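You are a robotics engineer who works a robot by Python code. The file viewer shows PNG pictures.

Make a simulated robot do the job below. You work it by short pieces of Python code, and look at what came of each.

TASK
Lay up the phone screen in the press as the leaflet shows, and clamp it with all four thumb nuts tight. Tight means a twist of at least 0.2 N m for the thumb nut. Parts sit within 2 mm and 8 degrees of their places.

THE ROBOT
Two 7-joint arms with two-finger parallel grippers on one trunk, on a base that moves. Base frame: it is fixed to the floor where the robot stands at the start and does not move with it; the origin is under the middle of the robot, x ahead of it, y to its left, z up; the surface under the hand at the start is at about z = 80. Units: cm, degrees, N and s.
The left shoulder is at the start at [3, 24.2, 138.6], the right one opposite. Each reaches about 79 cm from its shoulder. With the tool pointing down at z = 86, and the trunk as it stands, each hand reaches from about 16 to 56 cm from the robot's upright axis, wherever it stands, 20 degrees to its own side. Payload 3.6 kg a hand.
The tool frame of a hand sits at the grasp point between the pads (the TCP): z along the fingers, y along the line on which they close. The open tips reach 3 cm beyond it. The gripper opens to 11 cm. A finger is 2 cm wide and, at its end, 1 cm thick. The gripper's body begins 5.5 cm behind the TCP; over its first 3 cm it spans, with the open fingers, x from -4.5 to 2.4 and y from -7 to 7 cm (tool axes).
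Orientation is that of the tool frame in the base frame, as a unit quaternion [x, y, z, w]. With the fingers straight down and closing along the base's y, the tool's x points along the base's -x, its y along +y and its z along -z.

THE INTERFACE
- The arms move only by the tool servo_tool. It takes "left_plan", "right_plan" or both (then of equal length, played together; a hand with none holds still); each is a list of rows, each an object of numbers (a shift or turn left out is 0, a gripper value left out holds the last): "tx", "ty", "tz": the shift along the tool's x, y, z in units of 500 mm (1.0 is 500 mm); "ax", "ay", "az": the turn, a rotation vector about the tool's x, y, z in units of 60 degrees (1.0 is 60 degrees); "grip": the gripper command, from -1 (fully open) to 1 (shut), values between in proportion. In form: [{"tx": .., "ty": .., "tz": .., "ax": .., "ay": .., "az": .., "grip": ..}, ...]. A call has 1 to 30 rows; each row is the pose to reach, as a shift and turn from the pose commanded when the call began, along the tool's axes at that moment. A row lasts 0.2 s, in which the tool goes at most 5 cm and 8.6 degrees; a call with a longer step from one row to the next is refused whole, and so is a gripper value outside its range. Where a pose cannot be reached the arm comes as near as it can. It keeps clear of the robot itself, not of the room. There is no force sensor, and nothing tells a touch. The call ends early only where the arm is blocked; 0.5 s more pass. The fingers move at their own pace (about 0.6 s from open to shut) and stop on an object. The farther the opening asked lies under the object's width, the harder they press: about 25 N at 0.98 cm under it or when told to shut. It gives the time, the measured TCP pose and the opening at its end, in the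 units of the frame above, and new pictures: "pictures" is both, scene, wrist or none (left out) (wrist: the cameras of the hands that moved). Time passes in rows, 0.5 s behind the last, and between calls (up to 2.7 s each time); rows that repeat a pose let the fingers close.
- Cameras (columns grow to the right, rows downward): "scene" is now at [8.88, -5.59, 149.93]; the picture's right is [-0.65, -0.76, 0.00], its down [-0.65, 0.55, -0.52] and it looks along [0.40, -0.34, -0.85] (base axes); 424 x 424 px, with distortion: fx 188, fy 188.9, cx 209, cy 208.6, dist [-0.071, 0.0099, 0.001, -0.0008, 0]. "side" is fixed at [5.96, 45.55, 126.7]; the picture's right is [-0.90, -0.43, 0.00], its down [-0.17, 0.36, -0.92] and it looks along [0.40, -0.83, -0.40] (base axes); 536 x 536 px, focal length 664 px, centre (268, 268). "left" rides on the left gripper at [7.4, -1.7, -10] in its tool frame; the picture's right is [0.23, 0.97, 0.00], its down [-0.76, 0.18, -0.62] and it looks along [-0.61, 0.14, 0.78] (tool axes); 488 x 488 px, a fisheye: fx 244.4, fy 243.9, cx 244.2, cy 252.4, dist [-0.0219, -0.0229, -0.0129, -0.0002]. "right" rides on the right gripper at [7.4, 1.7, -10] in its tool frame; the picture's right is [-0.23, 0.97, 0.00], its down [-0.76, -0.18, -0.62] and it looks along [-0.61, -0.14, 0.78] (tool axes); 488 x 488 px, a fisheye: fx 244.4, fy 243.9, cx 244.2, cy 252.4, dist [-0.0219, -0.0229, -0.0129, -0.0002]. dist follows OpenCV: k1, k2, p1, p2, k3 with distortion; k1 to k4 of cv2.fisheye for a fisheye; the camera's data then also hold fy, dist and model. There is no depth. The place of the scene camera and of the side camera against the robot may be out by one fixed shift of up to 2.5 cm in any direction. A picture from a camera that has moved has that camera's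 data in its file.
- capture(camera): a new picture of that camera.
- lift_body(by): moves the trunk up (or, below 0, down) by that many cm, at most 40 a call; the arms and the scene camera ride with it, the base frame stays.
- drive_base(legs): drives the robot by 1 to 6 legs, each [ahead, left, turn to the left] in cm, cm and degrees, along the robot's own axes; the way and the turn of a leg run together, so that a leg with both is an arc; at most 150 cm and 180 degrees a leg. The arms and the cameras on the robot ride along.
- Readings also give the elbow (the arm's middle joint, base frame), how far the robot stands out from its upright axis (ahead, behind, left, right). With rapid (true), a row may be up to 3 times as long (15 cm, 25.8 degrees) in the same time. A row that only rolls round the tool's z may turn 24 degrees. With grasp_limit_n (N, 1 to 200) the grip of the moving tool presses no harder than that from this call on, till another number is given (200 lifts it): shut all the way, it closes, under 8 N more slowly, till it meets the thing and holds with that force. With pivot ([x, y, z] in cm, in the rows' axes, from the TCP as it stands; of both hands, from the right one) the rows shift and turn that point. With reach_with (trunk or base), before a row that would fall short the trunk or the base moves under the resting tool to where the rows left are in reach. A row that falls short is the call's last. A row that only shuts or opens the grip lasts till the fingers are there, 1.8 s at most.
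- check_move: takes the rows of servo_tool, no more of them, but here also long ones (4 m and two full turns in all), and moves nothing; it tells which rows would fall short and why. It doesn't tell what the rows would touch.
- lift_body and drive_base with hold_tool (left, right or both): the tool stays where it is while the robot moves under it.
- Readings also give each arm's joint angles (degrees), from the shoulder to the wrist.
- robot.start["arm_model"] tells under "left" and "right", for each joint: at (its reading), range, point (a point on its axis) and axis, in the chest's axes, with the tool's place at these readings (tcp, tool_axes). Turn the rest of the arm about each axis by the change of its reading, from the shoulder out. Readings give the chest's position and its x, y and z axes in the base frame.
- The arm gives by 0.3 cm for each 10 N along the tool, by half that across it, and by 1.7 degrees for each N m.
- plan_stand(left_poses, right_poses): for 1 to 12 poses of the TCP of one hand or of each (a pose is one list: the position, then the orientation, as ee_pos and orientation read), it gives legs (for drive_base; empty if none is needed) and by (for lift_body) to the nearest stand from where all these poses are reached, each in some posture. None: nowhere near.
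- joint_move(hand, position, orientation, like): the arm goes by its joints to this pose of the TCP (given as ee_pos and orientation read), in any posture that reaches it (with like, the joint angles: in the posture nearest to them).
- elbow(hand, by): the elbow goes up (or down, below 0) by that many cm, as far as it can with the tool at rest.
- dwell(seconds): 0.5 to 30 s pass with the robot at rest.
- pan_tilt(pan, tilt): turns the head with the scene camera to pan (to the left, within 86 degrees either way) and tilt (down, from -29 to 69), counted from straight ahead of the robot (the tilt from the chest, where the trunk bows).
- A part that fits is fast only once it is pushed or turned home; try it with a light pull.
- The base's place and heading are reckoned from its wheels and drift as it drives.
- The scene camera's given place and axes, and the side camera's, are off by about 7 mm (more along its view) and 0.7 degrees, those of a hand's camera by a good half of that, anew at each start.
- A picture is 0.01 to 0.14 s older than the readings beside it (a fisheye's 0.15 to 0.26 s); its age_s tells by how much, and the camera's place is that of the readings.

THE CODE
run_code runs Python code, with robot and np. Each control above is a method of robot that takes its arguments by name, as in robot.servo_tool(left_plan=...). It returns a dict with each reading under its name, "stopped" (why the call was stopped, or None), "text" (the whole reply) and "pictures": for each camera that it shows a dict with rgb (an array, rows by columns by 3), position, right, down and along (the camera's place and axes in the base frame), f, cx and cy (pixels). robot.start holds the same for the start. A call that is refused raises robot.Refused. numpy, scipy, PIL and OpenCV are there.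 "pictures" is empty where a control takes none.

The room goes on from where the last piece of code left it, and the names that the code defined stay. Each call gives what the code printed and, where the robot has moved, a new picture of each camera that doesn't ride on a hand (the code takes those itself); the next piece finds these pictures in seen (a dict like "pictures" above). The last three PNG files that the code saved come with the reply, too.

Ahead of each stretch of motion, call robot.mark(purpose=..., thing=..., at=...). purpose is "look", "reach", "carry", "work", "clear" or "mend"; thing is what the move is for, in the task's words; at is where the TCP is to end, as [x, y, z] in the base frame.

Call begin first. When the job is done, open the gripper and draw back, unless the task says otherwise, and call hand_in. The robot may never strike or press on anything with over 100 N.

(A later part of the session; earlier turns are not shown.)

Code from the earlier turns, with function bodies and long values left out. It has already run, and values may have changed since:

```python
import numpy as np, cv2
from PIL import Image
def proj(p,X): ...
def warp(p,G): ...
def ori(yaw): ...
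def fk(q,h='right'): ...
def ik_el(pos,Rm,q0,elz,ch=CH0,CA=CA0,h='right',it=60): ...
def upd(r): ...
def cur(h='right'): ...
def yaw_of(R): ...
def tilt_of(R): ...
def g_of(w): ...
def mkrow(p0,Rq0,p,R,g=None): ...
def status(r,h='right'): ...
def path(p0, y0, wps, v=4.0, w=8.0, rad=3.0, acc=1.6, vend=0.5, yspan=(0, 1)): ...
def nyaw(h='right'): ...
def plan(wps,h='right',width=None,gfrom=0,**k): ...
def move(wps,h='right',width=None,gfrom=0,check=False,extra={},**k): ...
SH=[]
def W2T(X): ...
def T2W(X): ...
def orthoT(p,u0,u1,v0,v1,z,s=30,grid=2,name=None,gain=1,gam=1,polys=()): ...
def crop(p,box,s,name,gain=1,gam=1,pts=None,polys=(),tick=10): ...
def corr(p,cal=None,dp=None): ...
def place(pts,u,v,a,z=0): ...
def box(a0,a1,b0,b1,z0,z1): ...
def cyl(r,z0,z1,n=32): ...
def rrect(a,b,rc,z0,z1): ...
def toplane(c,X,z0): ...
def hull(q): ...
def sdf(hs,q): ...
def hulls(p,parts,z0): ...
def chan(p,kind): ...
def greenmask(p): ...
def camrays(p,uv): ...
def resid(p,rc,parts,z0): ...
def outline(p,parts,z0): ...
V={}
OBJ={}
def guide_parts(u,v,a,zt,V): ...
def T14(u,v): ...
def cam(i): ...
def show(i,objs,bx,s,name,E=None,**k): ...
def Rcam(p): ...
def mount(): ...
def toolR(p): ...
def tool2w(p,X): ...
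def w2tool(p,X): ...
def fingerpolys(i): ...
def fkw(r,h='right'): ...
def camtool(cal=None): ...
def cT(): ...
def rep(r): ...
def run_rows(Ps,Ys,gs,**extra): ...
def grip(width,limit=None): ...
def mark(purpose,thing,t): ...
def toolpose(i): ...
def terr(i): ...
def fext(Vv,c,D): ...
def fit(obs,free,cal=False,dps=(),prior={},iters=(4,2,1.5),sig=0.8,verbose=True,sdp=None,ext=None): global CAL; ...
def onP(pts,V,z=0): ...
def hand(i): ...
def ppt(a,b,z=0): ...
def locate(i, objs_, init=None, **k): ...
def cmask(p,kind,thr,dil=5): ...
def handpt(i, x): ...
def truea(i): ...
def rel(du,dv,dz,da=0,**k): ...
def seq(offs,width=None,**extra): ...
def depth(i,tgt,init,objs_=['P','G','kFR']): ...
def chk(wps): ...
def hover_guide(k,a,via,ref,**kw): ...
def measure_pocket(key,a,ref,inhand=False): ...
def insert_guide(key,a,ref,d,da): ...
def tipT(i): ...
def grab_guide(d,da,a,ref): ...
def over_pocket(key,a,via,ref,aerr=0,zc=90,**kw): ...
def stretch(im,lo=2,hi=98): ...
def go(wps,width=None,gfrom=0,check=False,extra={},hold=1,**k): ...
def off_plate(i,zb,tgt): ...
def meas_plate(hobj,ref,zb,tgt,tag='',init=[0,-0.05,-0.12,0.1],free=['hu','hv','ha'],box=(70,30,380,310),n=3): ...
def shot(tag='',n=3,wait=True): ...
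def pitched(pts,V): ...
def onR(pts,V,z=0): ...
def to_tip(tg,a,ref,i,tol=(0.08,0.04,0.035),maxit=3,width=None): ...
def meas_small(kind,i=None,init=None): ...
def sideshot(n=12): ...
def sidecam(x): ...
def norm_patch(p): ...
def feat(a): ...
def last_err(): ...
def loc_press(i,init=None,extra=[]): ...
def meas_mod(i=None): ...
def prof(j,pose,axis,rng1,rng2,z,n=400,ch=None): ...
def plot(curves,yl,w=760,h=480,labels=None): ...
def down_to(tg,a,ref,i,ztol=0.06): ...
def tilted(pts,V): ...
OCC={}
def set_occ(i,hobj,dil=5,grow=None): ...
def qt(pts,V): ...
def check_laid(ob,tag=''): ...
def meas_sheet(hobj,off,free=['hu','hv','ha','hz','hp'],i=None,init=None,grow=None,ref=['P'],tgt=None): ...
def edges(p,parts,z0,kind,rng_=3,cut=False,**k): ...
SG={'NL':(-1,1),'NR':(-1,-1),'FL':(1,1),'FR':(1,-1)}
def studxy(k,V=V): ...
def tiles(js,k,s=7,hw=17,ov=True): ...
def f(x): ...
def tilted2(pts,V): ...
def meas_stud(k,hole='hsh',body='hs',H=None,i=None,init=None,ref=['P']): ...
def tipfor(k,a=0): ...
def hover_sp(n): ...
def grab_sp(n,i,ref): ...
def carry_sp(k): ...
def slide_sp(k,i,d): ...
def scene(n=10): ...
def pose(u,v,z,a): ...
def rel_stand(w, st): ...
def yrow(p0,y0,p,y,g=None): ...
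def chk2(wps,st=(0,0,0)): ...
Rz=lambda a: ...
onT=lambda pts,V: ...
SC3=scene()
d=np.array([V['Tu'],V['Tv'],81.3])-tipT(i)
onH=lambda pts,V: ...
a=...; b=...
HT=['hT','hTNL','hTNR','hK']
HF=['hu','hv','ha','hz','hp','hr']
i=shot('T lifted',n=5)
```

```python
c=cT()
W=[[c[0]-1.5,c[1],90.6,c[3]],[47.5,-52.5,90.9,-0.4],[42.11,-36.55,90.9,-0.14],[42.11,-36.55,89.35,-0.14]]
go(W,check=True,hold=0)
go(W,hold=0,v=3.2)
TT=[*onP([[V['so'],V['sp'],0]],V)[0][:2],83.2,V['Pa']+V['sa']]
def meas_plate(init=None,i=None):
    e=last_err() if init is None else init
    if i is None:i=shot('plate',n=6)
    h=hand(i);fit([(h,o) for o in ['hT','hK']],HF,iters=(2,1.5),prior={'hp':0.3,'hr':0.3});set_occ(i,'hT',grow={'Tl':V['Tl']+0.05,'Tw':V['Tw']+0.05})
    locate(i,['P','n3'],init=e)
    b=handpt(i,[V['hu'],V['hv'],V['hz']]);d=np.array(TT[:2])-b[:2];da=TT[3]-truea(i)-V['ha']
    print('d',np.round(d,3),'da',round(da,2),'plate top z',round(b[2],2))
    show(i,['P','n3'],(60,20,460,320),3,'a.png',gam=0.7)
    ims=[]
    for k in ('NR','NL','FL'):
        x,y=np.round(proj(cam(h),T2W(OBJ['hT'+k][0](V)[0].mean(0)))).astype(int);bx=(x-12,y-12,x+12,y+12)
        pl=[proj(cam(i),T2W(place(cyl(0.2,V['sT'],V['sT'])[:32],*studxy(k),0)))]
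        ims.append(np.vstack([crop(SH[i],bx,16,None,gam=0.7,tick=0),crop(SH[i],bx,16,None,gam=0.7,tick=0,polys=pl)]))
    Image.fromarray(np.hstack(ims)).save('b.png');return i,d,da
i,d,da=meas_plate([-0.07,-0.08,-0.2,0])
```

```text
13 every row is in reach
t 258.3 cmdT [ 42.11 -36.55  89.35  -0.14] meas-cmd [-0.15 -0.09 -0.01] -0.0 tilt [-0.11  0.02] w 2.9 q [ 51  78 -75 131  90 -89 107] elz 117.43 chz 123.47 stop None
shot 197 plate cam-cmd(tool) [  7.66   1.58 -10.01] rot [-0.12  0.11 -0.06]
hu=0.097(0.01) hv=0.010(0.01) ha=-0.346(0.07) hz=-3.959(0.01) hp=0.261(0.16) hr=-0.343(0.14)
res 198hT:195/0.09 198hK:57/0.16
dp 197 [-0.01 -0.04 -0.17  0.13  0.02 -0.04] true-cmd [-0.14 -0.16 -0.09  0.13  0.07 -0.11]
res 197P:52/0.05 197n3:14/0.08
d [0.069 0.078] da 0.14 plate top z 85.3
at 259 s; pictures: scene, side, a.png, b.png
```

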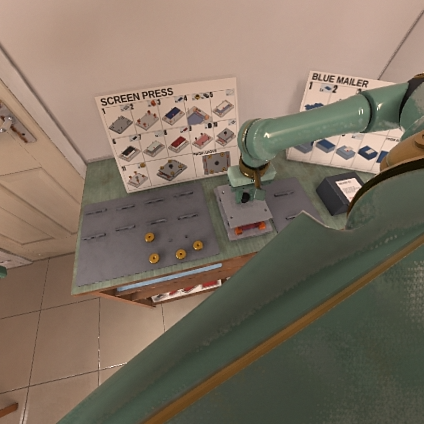

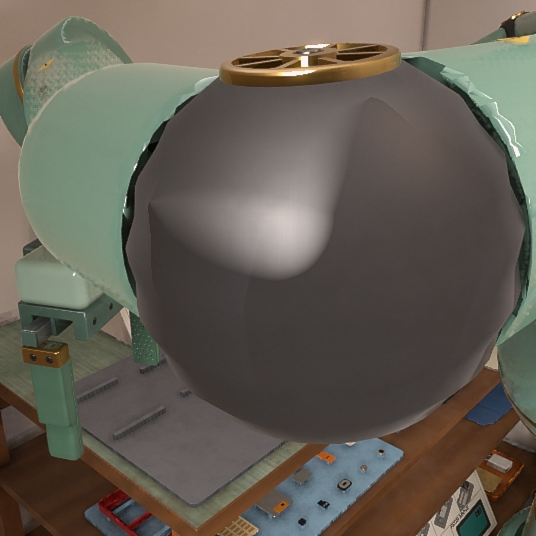

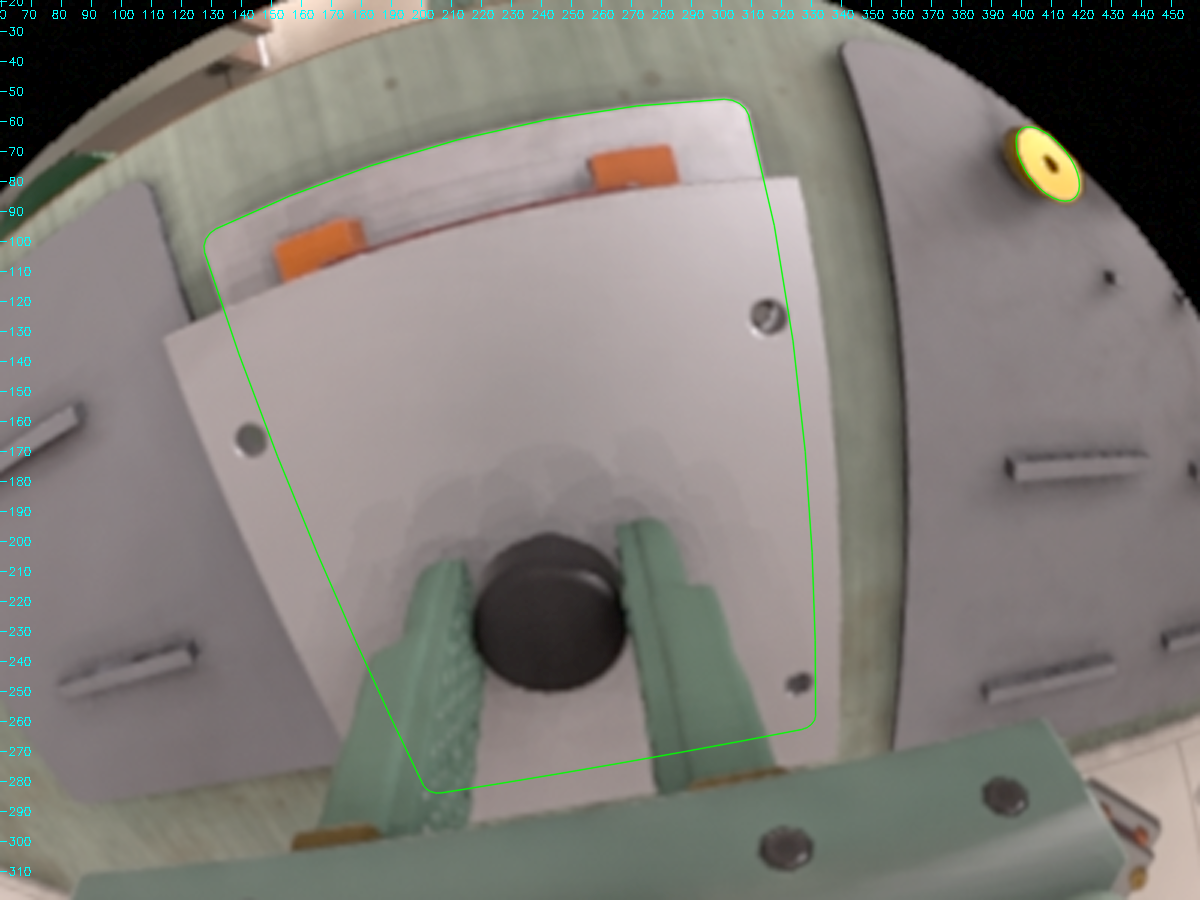

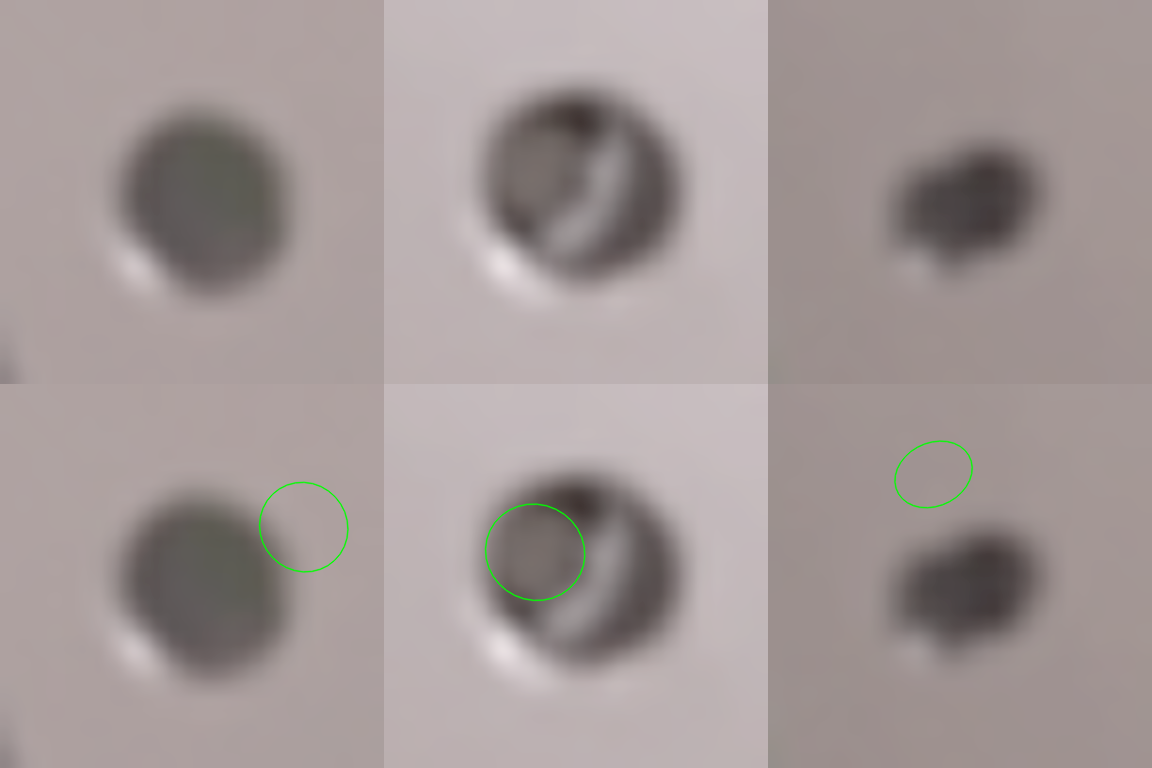

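```python
rel(0.045,0.04,-0.33,0.1,hold=0)
i,d,da=meas_plate()
```

```text
t 259.4 cmdT [ 4.216e+01 -3.651e+01  8.902e+01 -4.000e-02] meas-cmd [-0.07 -0.01 -0.15] -0.1 tilt [-0.11  0.02] w 2.9 q [ 51  77 -75 131  89 -88 107] elz 116.81 chz 123.47 stop None
shot 199 plate cam-cmd(tool) [  7.65   1.73 -10.04] rot [-0.17  0.09  0.11]
hu=0.095(0.01) hv=0.009(0.01) ha=-0.343(0.07) hz=-3.958(0.01) hp=0.260(0.16) hr=-0.333(0.14)
res 200hT:195/0.09 200hK:57/0.15
dp 199 [-0.02 -0.04 -0.06  0.08 -0.07 -0.07] true-cmd [-0.17 -0.12 -0.09  0.17  0.05 -0.17]
res 199P:54/0.09 199n3:13/0.07
d [ 0.054 -0.001] da 0.1 plate top z 84.97
at 260 s; pictures: scene, side, a.png, b.png
```

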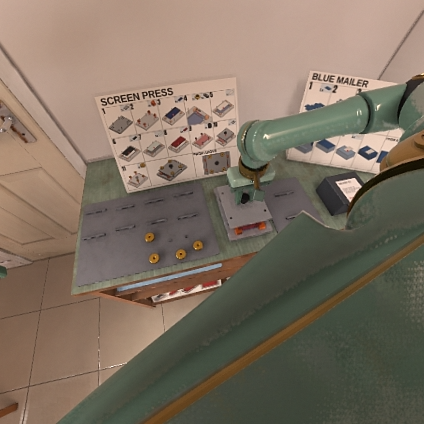

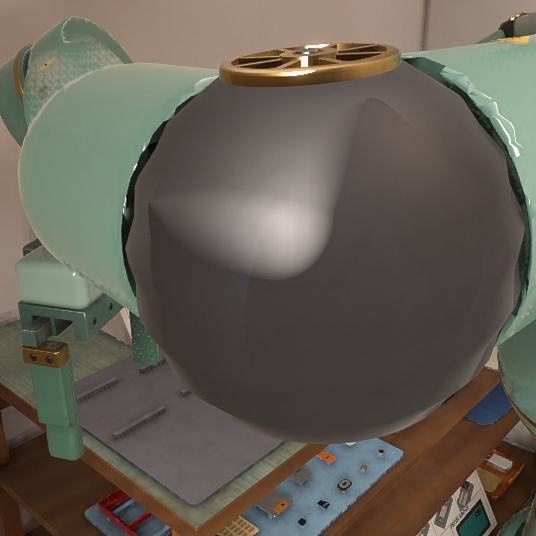

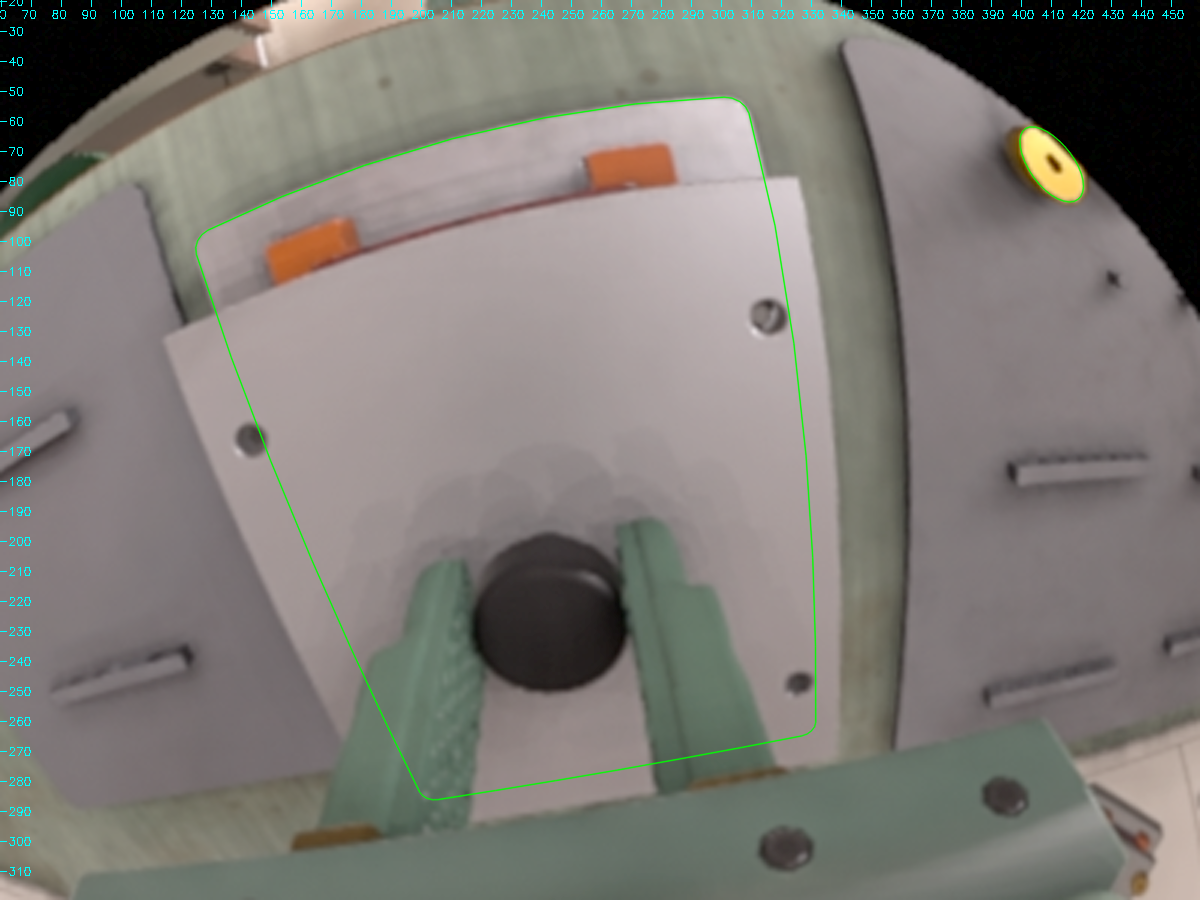

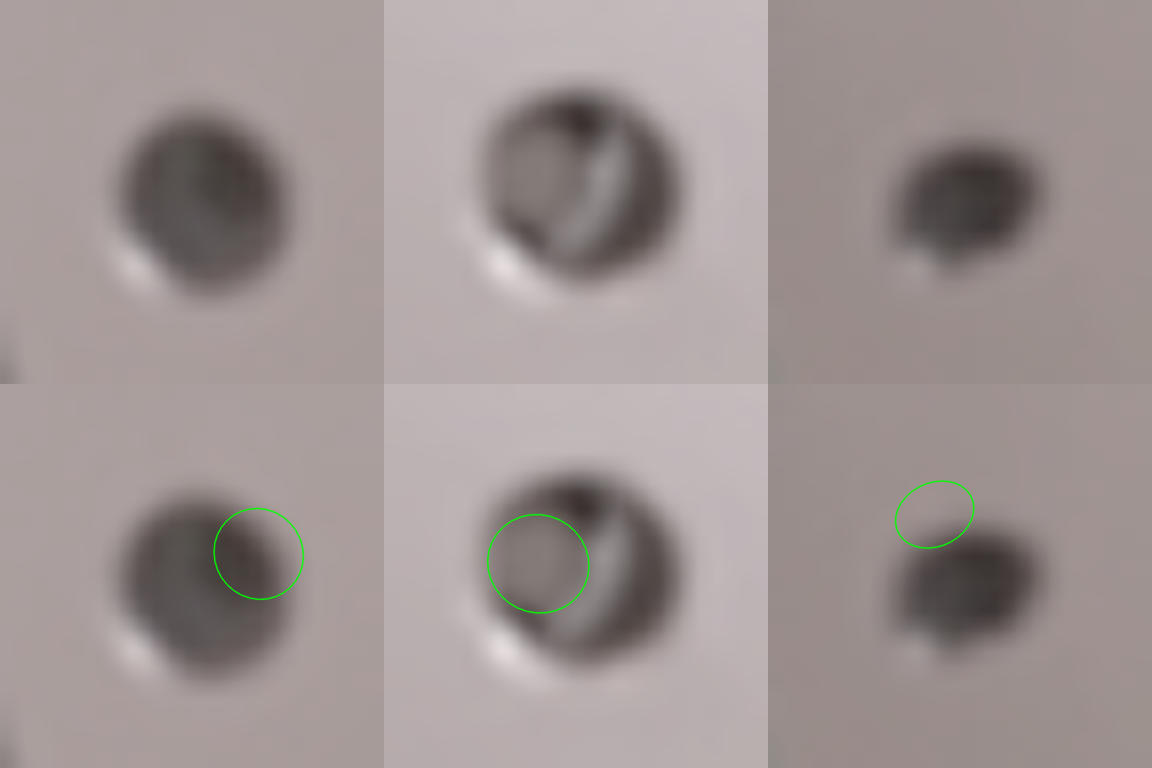

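```python
seq([[0.02,-0.01,-0.15],[0.02,-0.01,-0.4],[0.02,-0.01,-0.7]])
i,d,da=meas_plate()
```

```text
t 260.9 cmdT [ 4.218e+01 -3.652e+01  8.832e+01 -4.000e-02] meas-cmd [-0.    0.02 -0.11] -0.1 tilt [-0.11  0.02] w 2.9 q [ 50  77 -76 130  88 -87 107] elz 117.05 chz 123.47 stop None
shot 201 plate cam-cmd(tool) [  7.48   1.62 -10.03] rot [-0.06  0.14  0.18]
hu=0.092(0.01) hv=0.010(0.01) ha=-0.343(0.07) hz=-3.954(0.01) hp=0.231(0.16) hr=-0.322(0.14)
res 202hT:194/0.08 202hK:58/0.13
dp 201 [ 0.03 -0.03 -0.03  0.05  0.08 -0.05] true-cmd [-0.08 -0.13 -0.09  0.09  0.11 -0.21]
res 201P:54/0.08
d [-0.053  0.02 ] da 0.14 plate top z 84.27
at 261 s; pictures: scene, side, a.png, b.png
```

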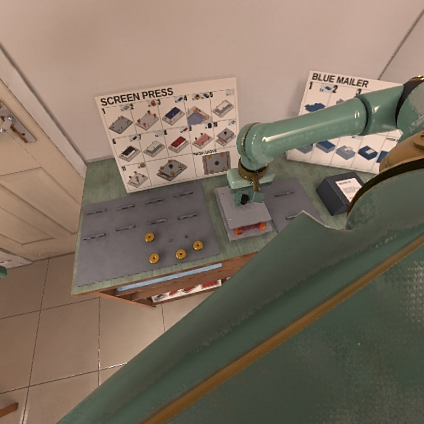

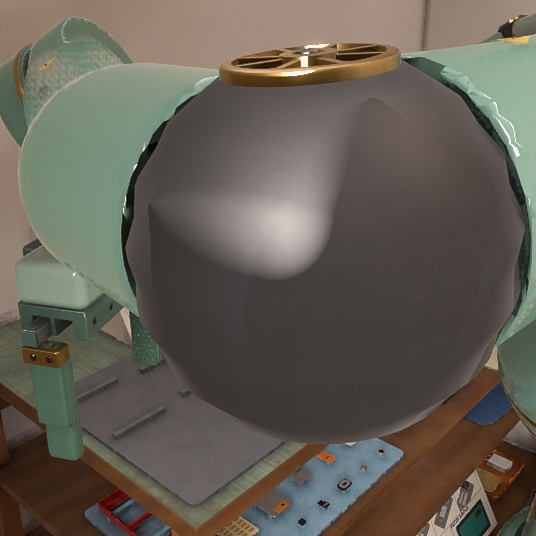

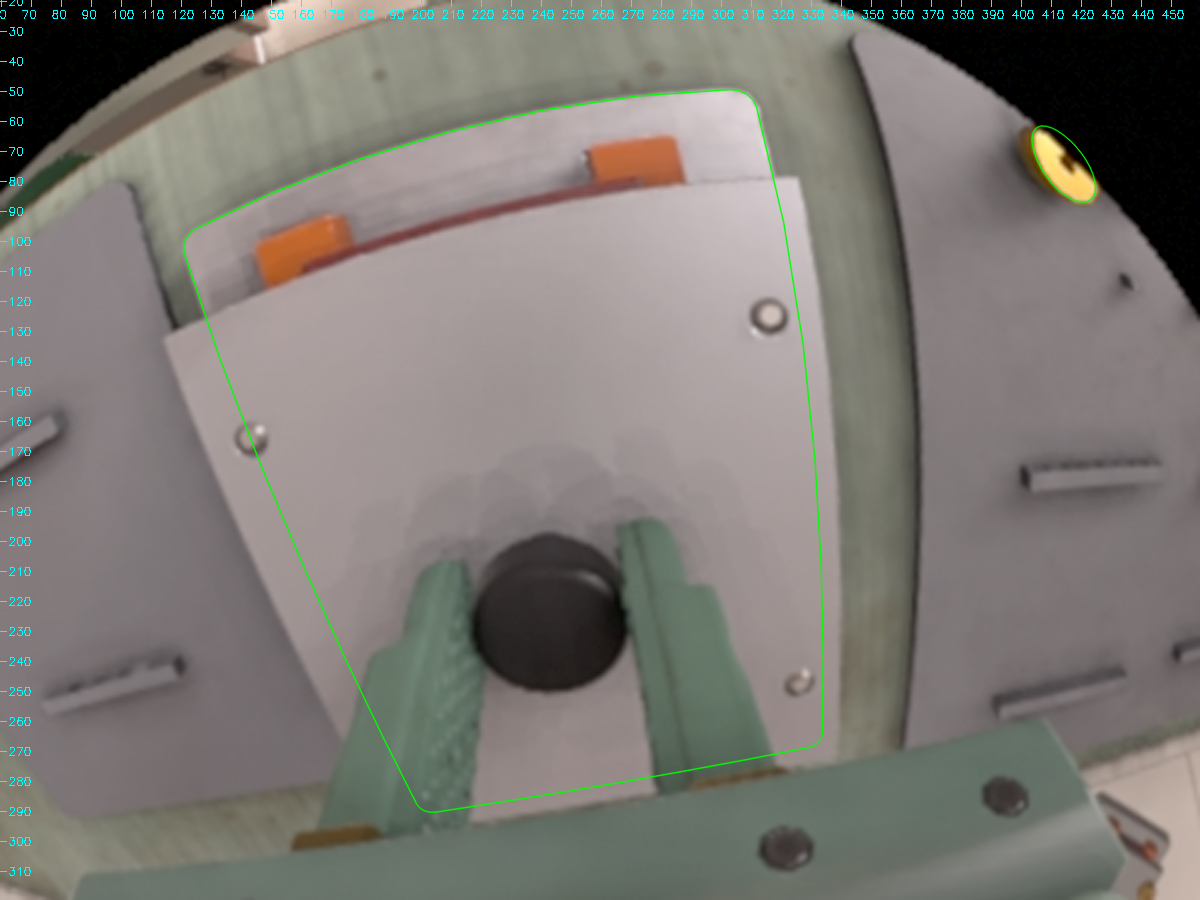

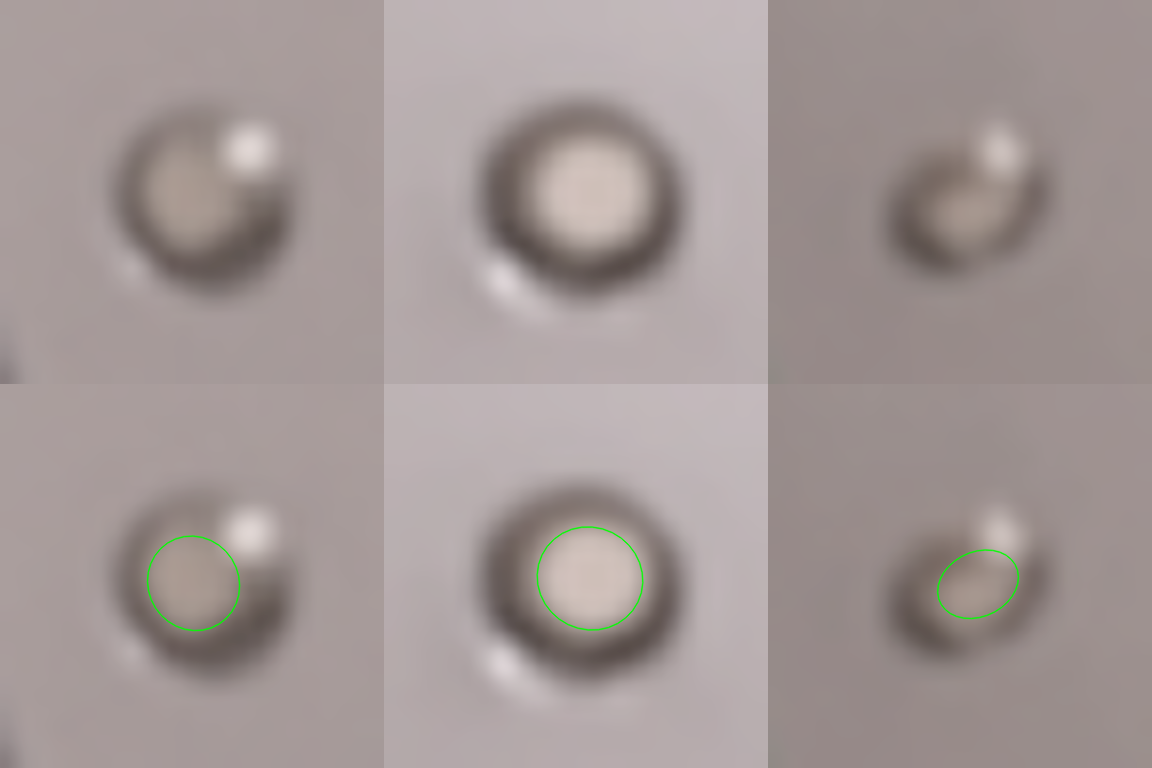

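```python
seq([[-0.03,0.01,-0.35,0.05],[-0.03,0.01,-0.75,0.05],[-0.03,0.01,-1.05,0.05],[-0.03,0.01,-1.25,0.05]])
i,d,da=meas_plate()
```

```text
t 262.3 cmdT [ 4.215e+01 -3.651e+01  8.707e+01  1.000e-02] meas-cmd [-0.01  0.03  0.37] -0.04 tilt [-0.1   0.13] w 2.9 q [ 49  76 -76 128  86 -86 106] elz 116.46 chz 123.54 stop None
shot 203 plate cam-cmd(tool) [  7.52   1.73 -10.44] rot [-0.17  0.05  0.17]
hu=0.089(0.01) hv=0.010(0.01) ha=-0.325(0.07) hz=-3.947(0.01) hp=0.149(0.17) hr=-0.279(0.14)
res 204hT:194/0.11 204hK:59/0.19
dp 203 [ 0.   -0.03 -0.03  0.07  0.01 -0.04] true-cmd [-0.06 -0.05  0.34  0.18  0.03 -0.2 ]
res 203P:58/0.07
d [-0.043 -0.067] da 0.07 plate top z 83.46
at 263 s; pictures: scene, side, a.png, b.png
```

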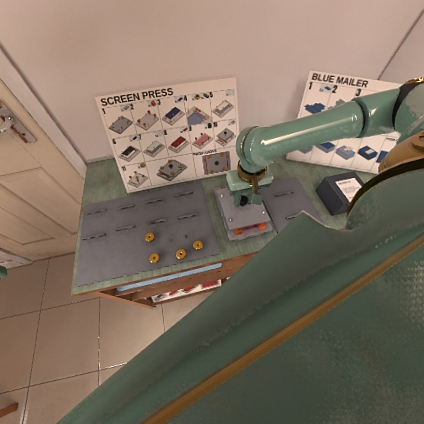

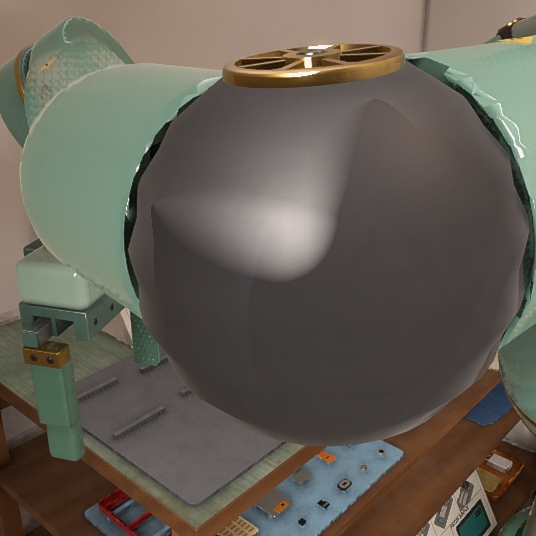

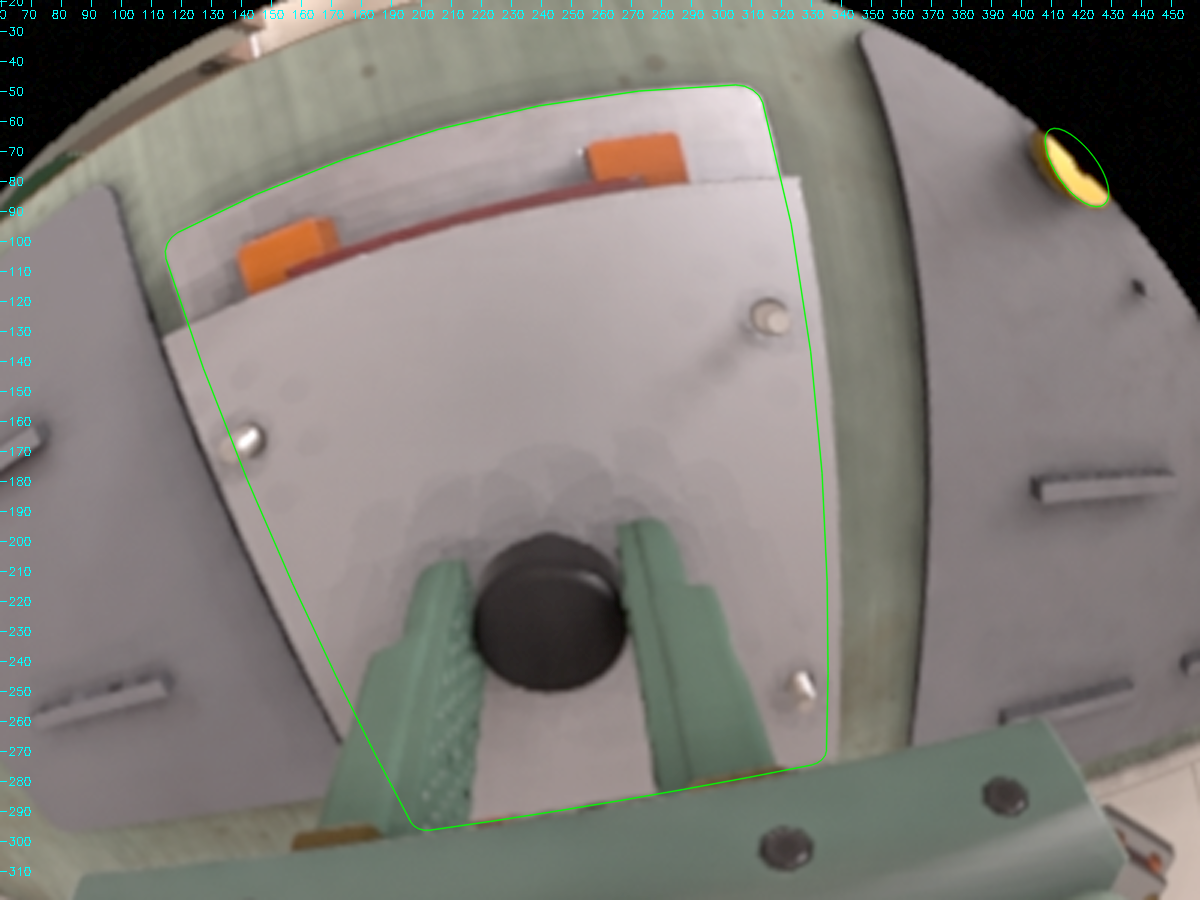

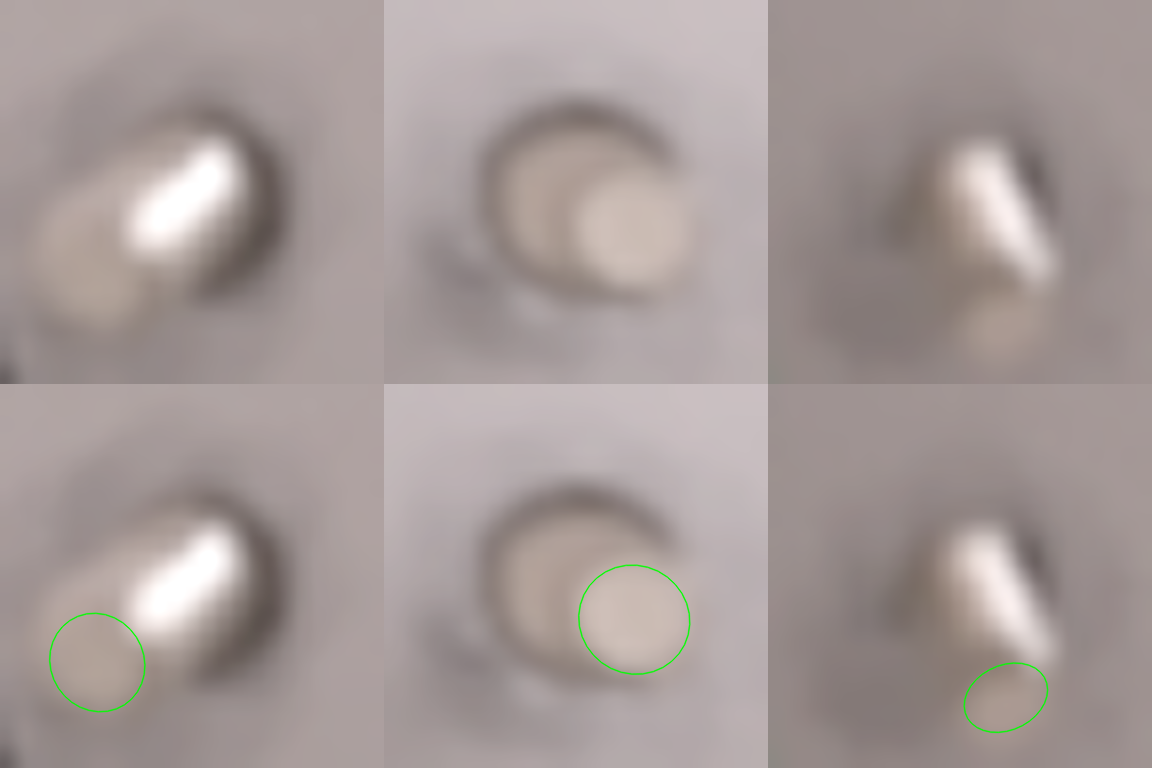

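```python
p=cam(94)
pls=[]
for th in (0,0.5,0.8):
    L=onT(np.array([[-V['Tl'],y,-th] for y in np.linspace(-3,V['Tw'],12)]+[[x,V['Tw'],-th] for x in np.linspace(-V['Tl'],0,12)]),V)
    uv=proj(p,T2W(L));pls.append(np.vstack([uv,uv[::-1]]))
Image.fromarray(np.hstack([crop(p,(20,185,70,250),14,None,gam=0.6,polys=pls),crop(p,(20,185,70,250),14,None,gam=0.6)])).save('a.png')
SC4=scene();crop(SC4,(205,170,290,250),12,'b.png',gam=0.7)
p=cam(139);pls=[]
for th in (0,1.2,1.5):
    uv=proj(p,T2W(onP(np.array([[x,-V['Pw'],-th] for x in np.linspace(-9,5,15)]),V)));pls.append(np.vstack([uv,uv[::-1]]))
Image.fromarray(np.hstack([crop(p,(355,60,395,140),12,None,gam=0.6,polys=pls),crop(p,(355,60,395,140),12,None,gam=0.6)])).save('c.png')
```

```text
at 263 s; pictures: a.png, b.png, c.png
```

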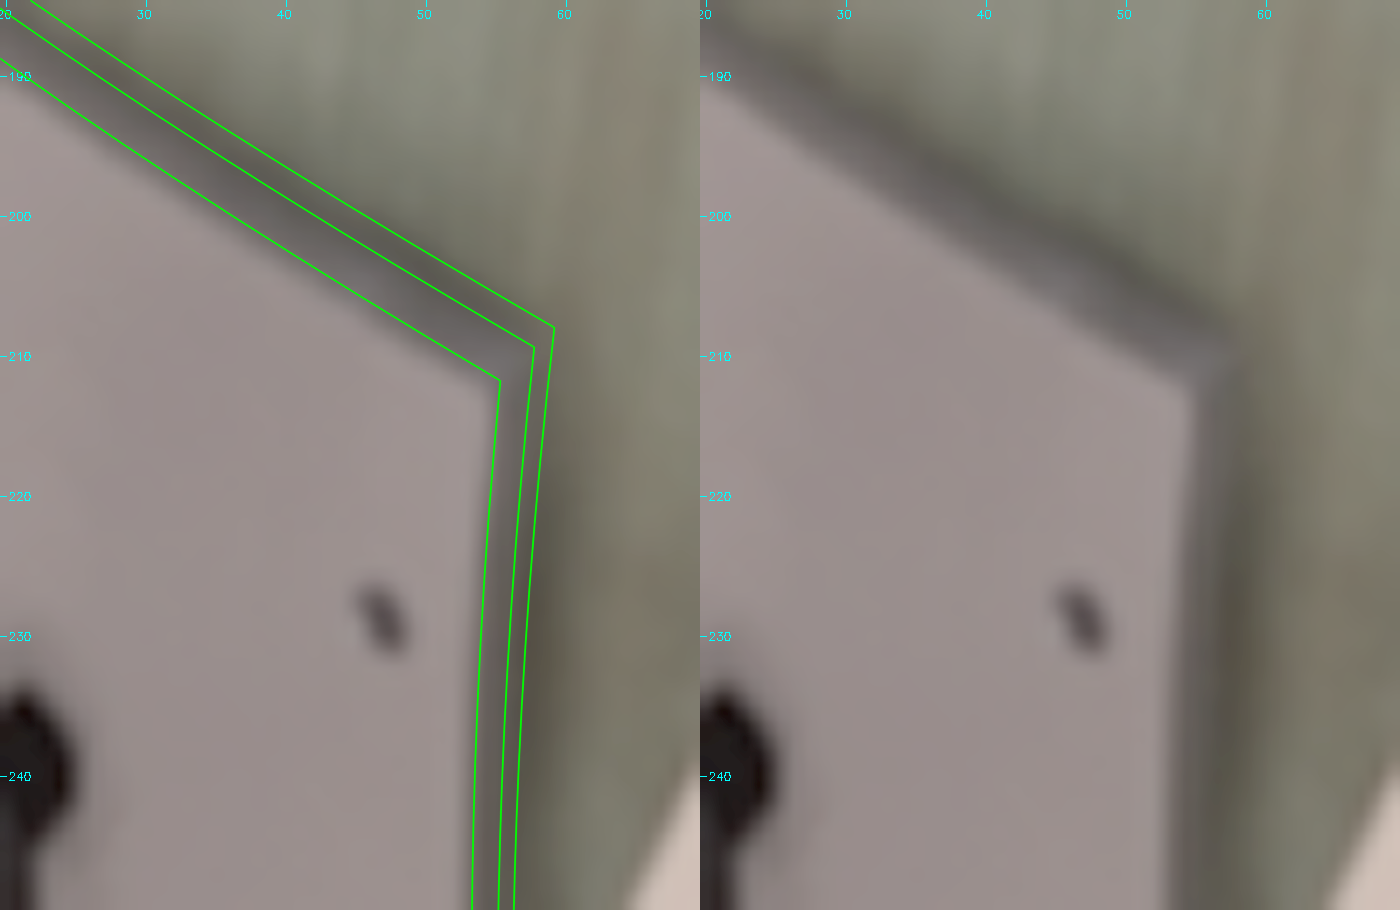

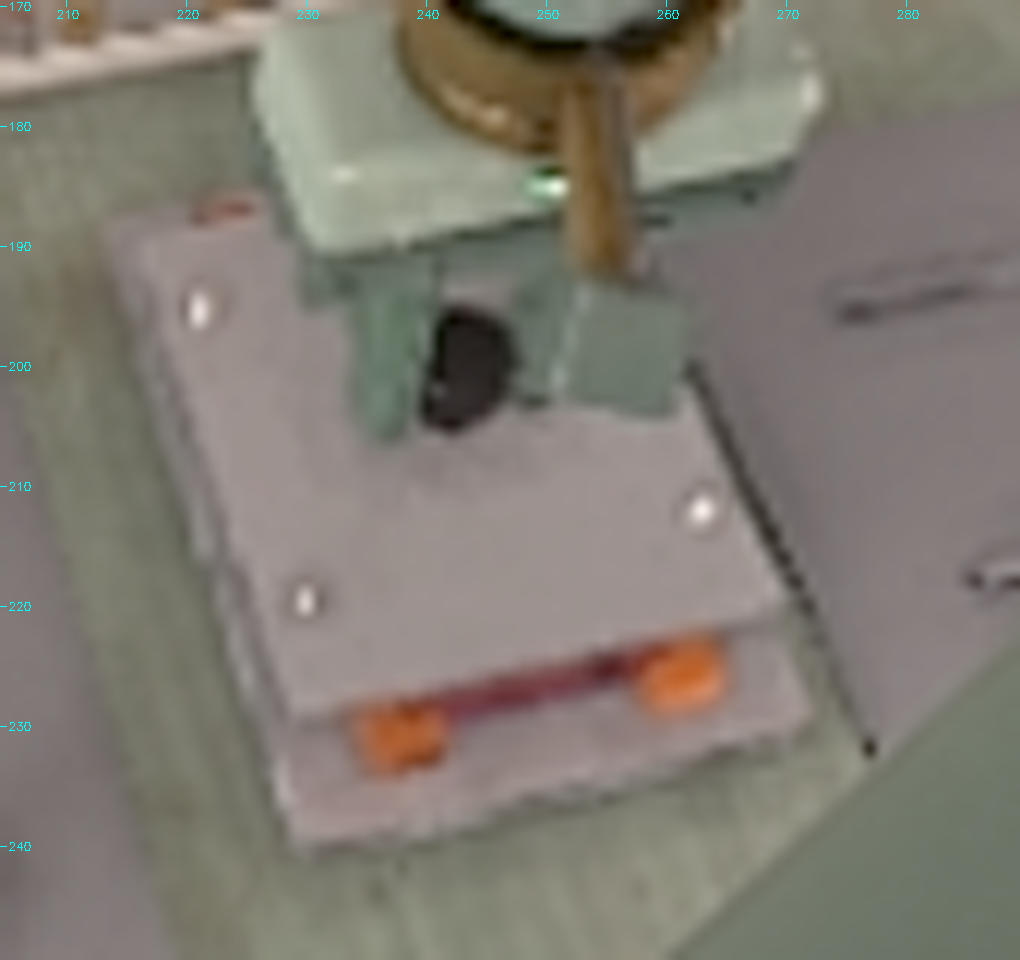

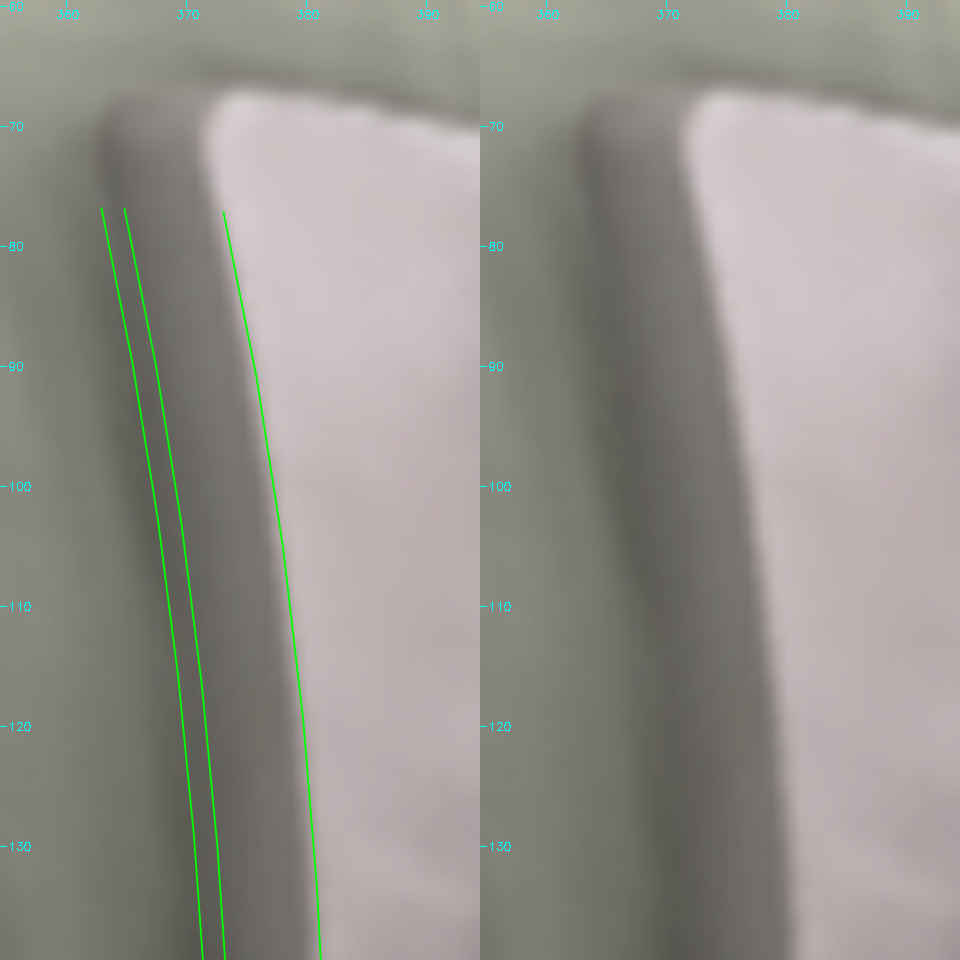

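```python
ts=np.arange(-0.6,1.5,0.1)
def sideprof(p,pts):
    G=np.array([[q+[0,0,-t] for q in pts] for t in ts]);im=warp(p,T2W(G)).astype(float).mean(1)
    return im
for nm,j,pts in [('near94',94,onT(np.array([[-V['Tl'],y,0] for y in np.linspace(0,5.5,30)]),V)),('left94',94,onT(np.array([[x,V['Tw'],0] for x in np.linspace(-6,0,30)]),V)),('near20',20,onT(np.array([[-V['Tl'],y,0] for y in np.linspace(-5,5.5,30)]),V)),('press139',139,onP(np.array([[x,-V['Pw'],0] for x in np.linspace(-8,2,30)]),V))]:
    im=sideprof(cam(j),pts);L=im.mean(1);g=(im[:,1]-im[:,2])/L
    print(nm);print(' t',' '.join('%4.1f'%t for t in ts));print(' L',' '.join('%4d'%x for x in L));print(' g',' '.join('%4d'%(x*1000) for x in g))
```

```text
near94
 t -0.6 -0.5 -0.4 -0.3 -0.2 -0.1 -0.0  0.1  0.2  0.3  0.4  0.5  0.6  0.7  0.8  0.9  1.0  1.1  1.2  1.3  1.4
 L  104  105  105  100   89   76   65   60   57   53   50   47   47   49   53   57   61   64   67   69   71
 g   18   16   17   16   20   23   23   25   26   40   64   95  126  150  168  173  173  172  173  172  171
left94
 t -0.6 -0.5 -0.4 -0.3 -0.2 -0.1 -0.0  0.1  0.2  0.3  0.4  0.5  0.6  0.7  0.8  0.9  1.0  1.1  1.2  1.3  1.4
 L  105  104  102   95   85   73   62   55   50   48   47   45   43   42   41   41   42   43   44   47   49
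 g   19   22   22   27   32   43   52   64   74   87   96  111  129  146  163  178  189  198  204  204  197
near20
 t -0.6 -0.5 -0.4 -0.3 -0.2 -0.1 -0.0  0.1  0.2  0.3  0.4  0.5  0.6  0.7  0.8  0.9  1.0  1.1  1.2  1.3  1.4
 L  112  109  104   97   88   80   74   70   68   68   68   70   71   73   74   76   77   79   80   82   83
 g   15   15   14   16   20   24   33   45   58   70   88  107  123  139  150  155  161  162  166  164  166
press139
 t -0.6 -0.5 -0.4 -0.3 -0.2 -0.1 -0.0  0.1  0.2  0.3  0.4  0.5  0.6  0.7  0.8  0.9  1.0  1.1  1.2  1.3  1.4
 L  131  132  133  134  134  129  112   87   69   62   61   60   59   57   56   55   53   51   50   48   47
 g   -1    0    0    0    0    3    8   23   39   54   60   62   65   61   57   59   62   66   77   89  105
at 263 s; pictures: none, as the robot has not moved
```

```python
keep=dict(V)
V.update(sHH=1.45,sr2=0.79)
for k in SG:
    OBJ['pp'+k]=(lambda V,k=k:[place(cyl(V['sr2'],0,V['sHH']),V['u'+k],V['v'+k],0,V['Pz'])],82,'dark',{'thr':0.008,'step':1.5})
obs=[(162,'ppFR'),(171,'ppFL'),(180,'ppNR'),(189,'ppNL'),(176,'ppFL')]+[(190,'pp'+k) for k in SG]
fit(obs,['sHH','sr2']+[a+k for k in SG for a in 'uv'],iters=(2,1.5))
ims=[]
for j,k in [(190,'NL'),(190,'FL'),(190,'FR'),(176,'FL'),(162,'FR')]:
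    x,y=np.round(proj(cam(j),T2W(np.r_[studxy(k),82.3]))).astype(int);bx=(x-20,y-20,x+20,y+20)
    pl=[proj(cam(j),T2W(place(cyl(0.8,z,z)[:32],V['u'+k],V['v'+k],0))) for z in (82.78,)]
    ims.append(np.vstack([crop(SH[j],bx,7,None,gam=0.5,tick=0),crop(SH[j],bx,7,None,gam=0.5,tick=0,polys=pl)]))
Image.fromarray(np.hstack(ims)).save('a.png')
for j in (171,180,185):crop(SH[j],(150,110,340,260),6,'b.png',gam=0.6)
```

```text
sHH=1.426(0.03) sr2=0.761(0.01) uNL=37.658(0.01) vNL=-31.242(0.01) uNR=37.617(0.01) vNR=-41.940(0.01) uFL=46.673(0.01) vFL=-31.334(0.01) uFR=46.611(0.01) vFR=-42.031(0.01)
res 162ppFR:52/0.17 171ppFL:53/0.16 180ppNR:53/0.18 189ppNL:52/0.15 176ppFL:41/0.29 190ppNL:42/0.44 190ppNR:41/0.25 190ppFL:41/0.22 190ppFR:36/0.22
at 263 s; pictures: a.png, b.png
```

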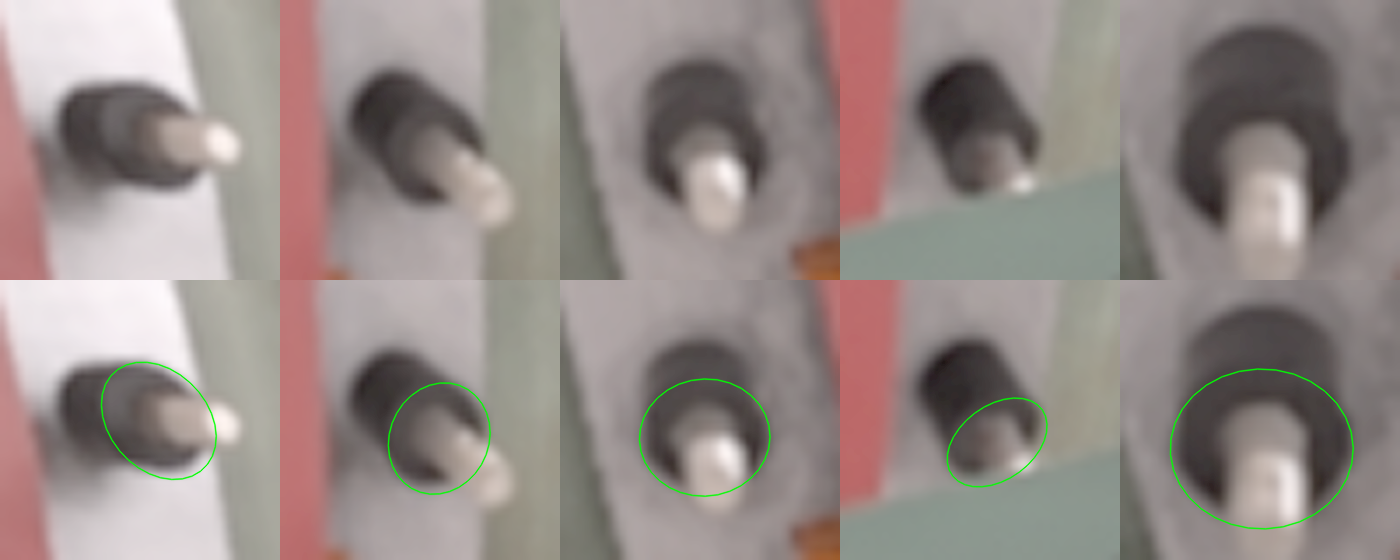

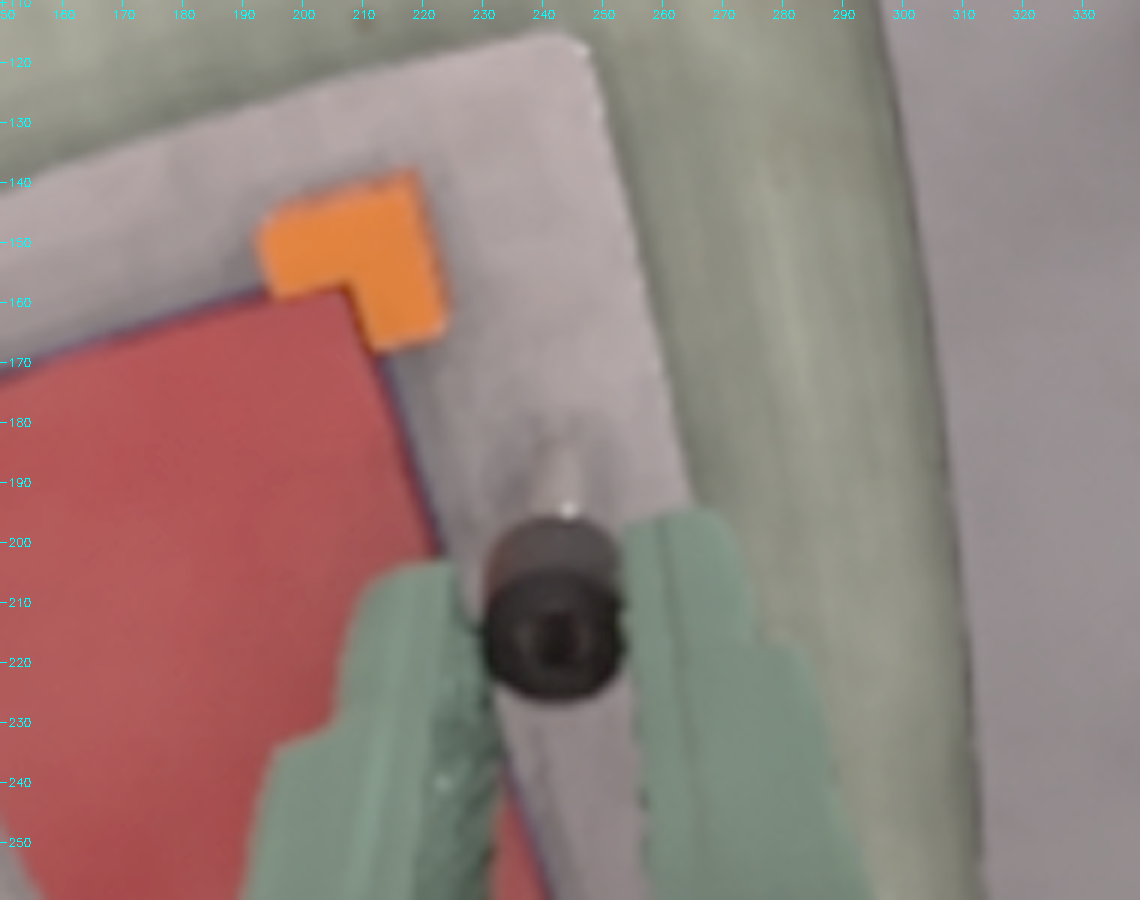

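```python
mark('clear','top plate',cT()+[0,0,0.42,0])
seq([[0.0,-0.03,0.42]])
grip(4.4,200)
V.update(Tu=TT[0],Tv=TT[1],Ta=TT[3],Tz=83.42)
OBJ['T']=(OBJ['T'][0],83.4)+OBJ['T'][2:];OBJ['K']=(OBJ['K'][0],85.5)+OBJ['K'][2:]
i=shot('plate laid',n=8);V.update(hz=-3.95);set_occ(i,'hT',grow={'Tl':V['Tl']+0.1,'Tw':V['Tw']+0.1})
locate(i,['P'],init=[-0.06,-0.08,-0.05,-0.2]);o=OCC.pop(id(SH[i]['rgb']))
fit([(i,'T'),(i,'K')],['Tu','Tv','Ta','Tz'],iters=(3,2,1.5));print(TT)
show(i,['P','T','K'],(80,30,380,320),3.5,'a.png',gam=0.6);
```

```text
t 263.2 cmdT [ 4.215e+01 -3.654e+01  8.749e+01  1.000e-02] meas-cmd [-0.    0.06 -0.05] -0.04 tilt [-0.1   0.13] w 2.9 q [ 49  76 -76 129  86 -86 106] elz 116.46 chz 123.57 stop None
t 263.8 cmdT [ 4.215e+01 -3.654e+01  8.749e+01  1.000e-02] meas-cmd [-0.1   0.01 -0.26] -0.04 tilt [-0.1   0.13] w 4.45 q [ 49  76 -76 128  86 -86 106] elz 116.42 chz 123.58 stop None
shot 205 plate laid cam-cmd(tool) [ 7.54  1.66 -9.9 ] rot [-0.24  0.03  0.11]
dp 205 [ 0.02 -0.04 -0.13  0.15  0.07 -0.05] true-cmd [-0.02 -0.02 -0.21  0.27 -0.   -0.23]
res 205P:58/0.08
Tu=42.175(0.01) Tv=-36.563(0.00) Ta=-0.569(0.07) Tz=83.467(0.01)
res 205T:185/0.09 205K:89/0.16
[np.float64(42.1321983402905), np.float64(-36.617637506678356), 83.2, np.float64(-0.4485746736406485)]
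at 264 s; pictures: scene, side, a.png
```

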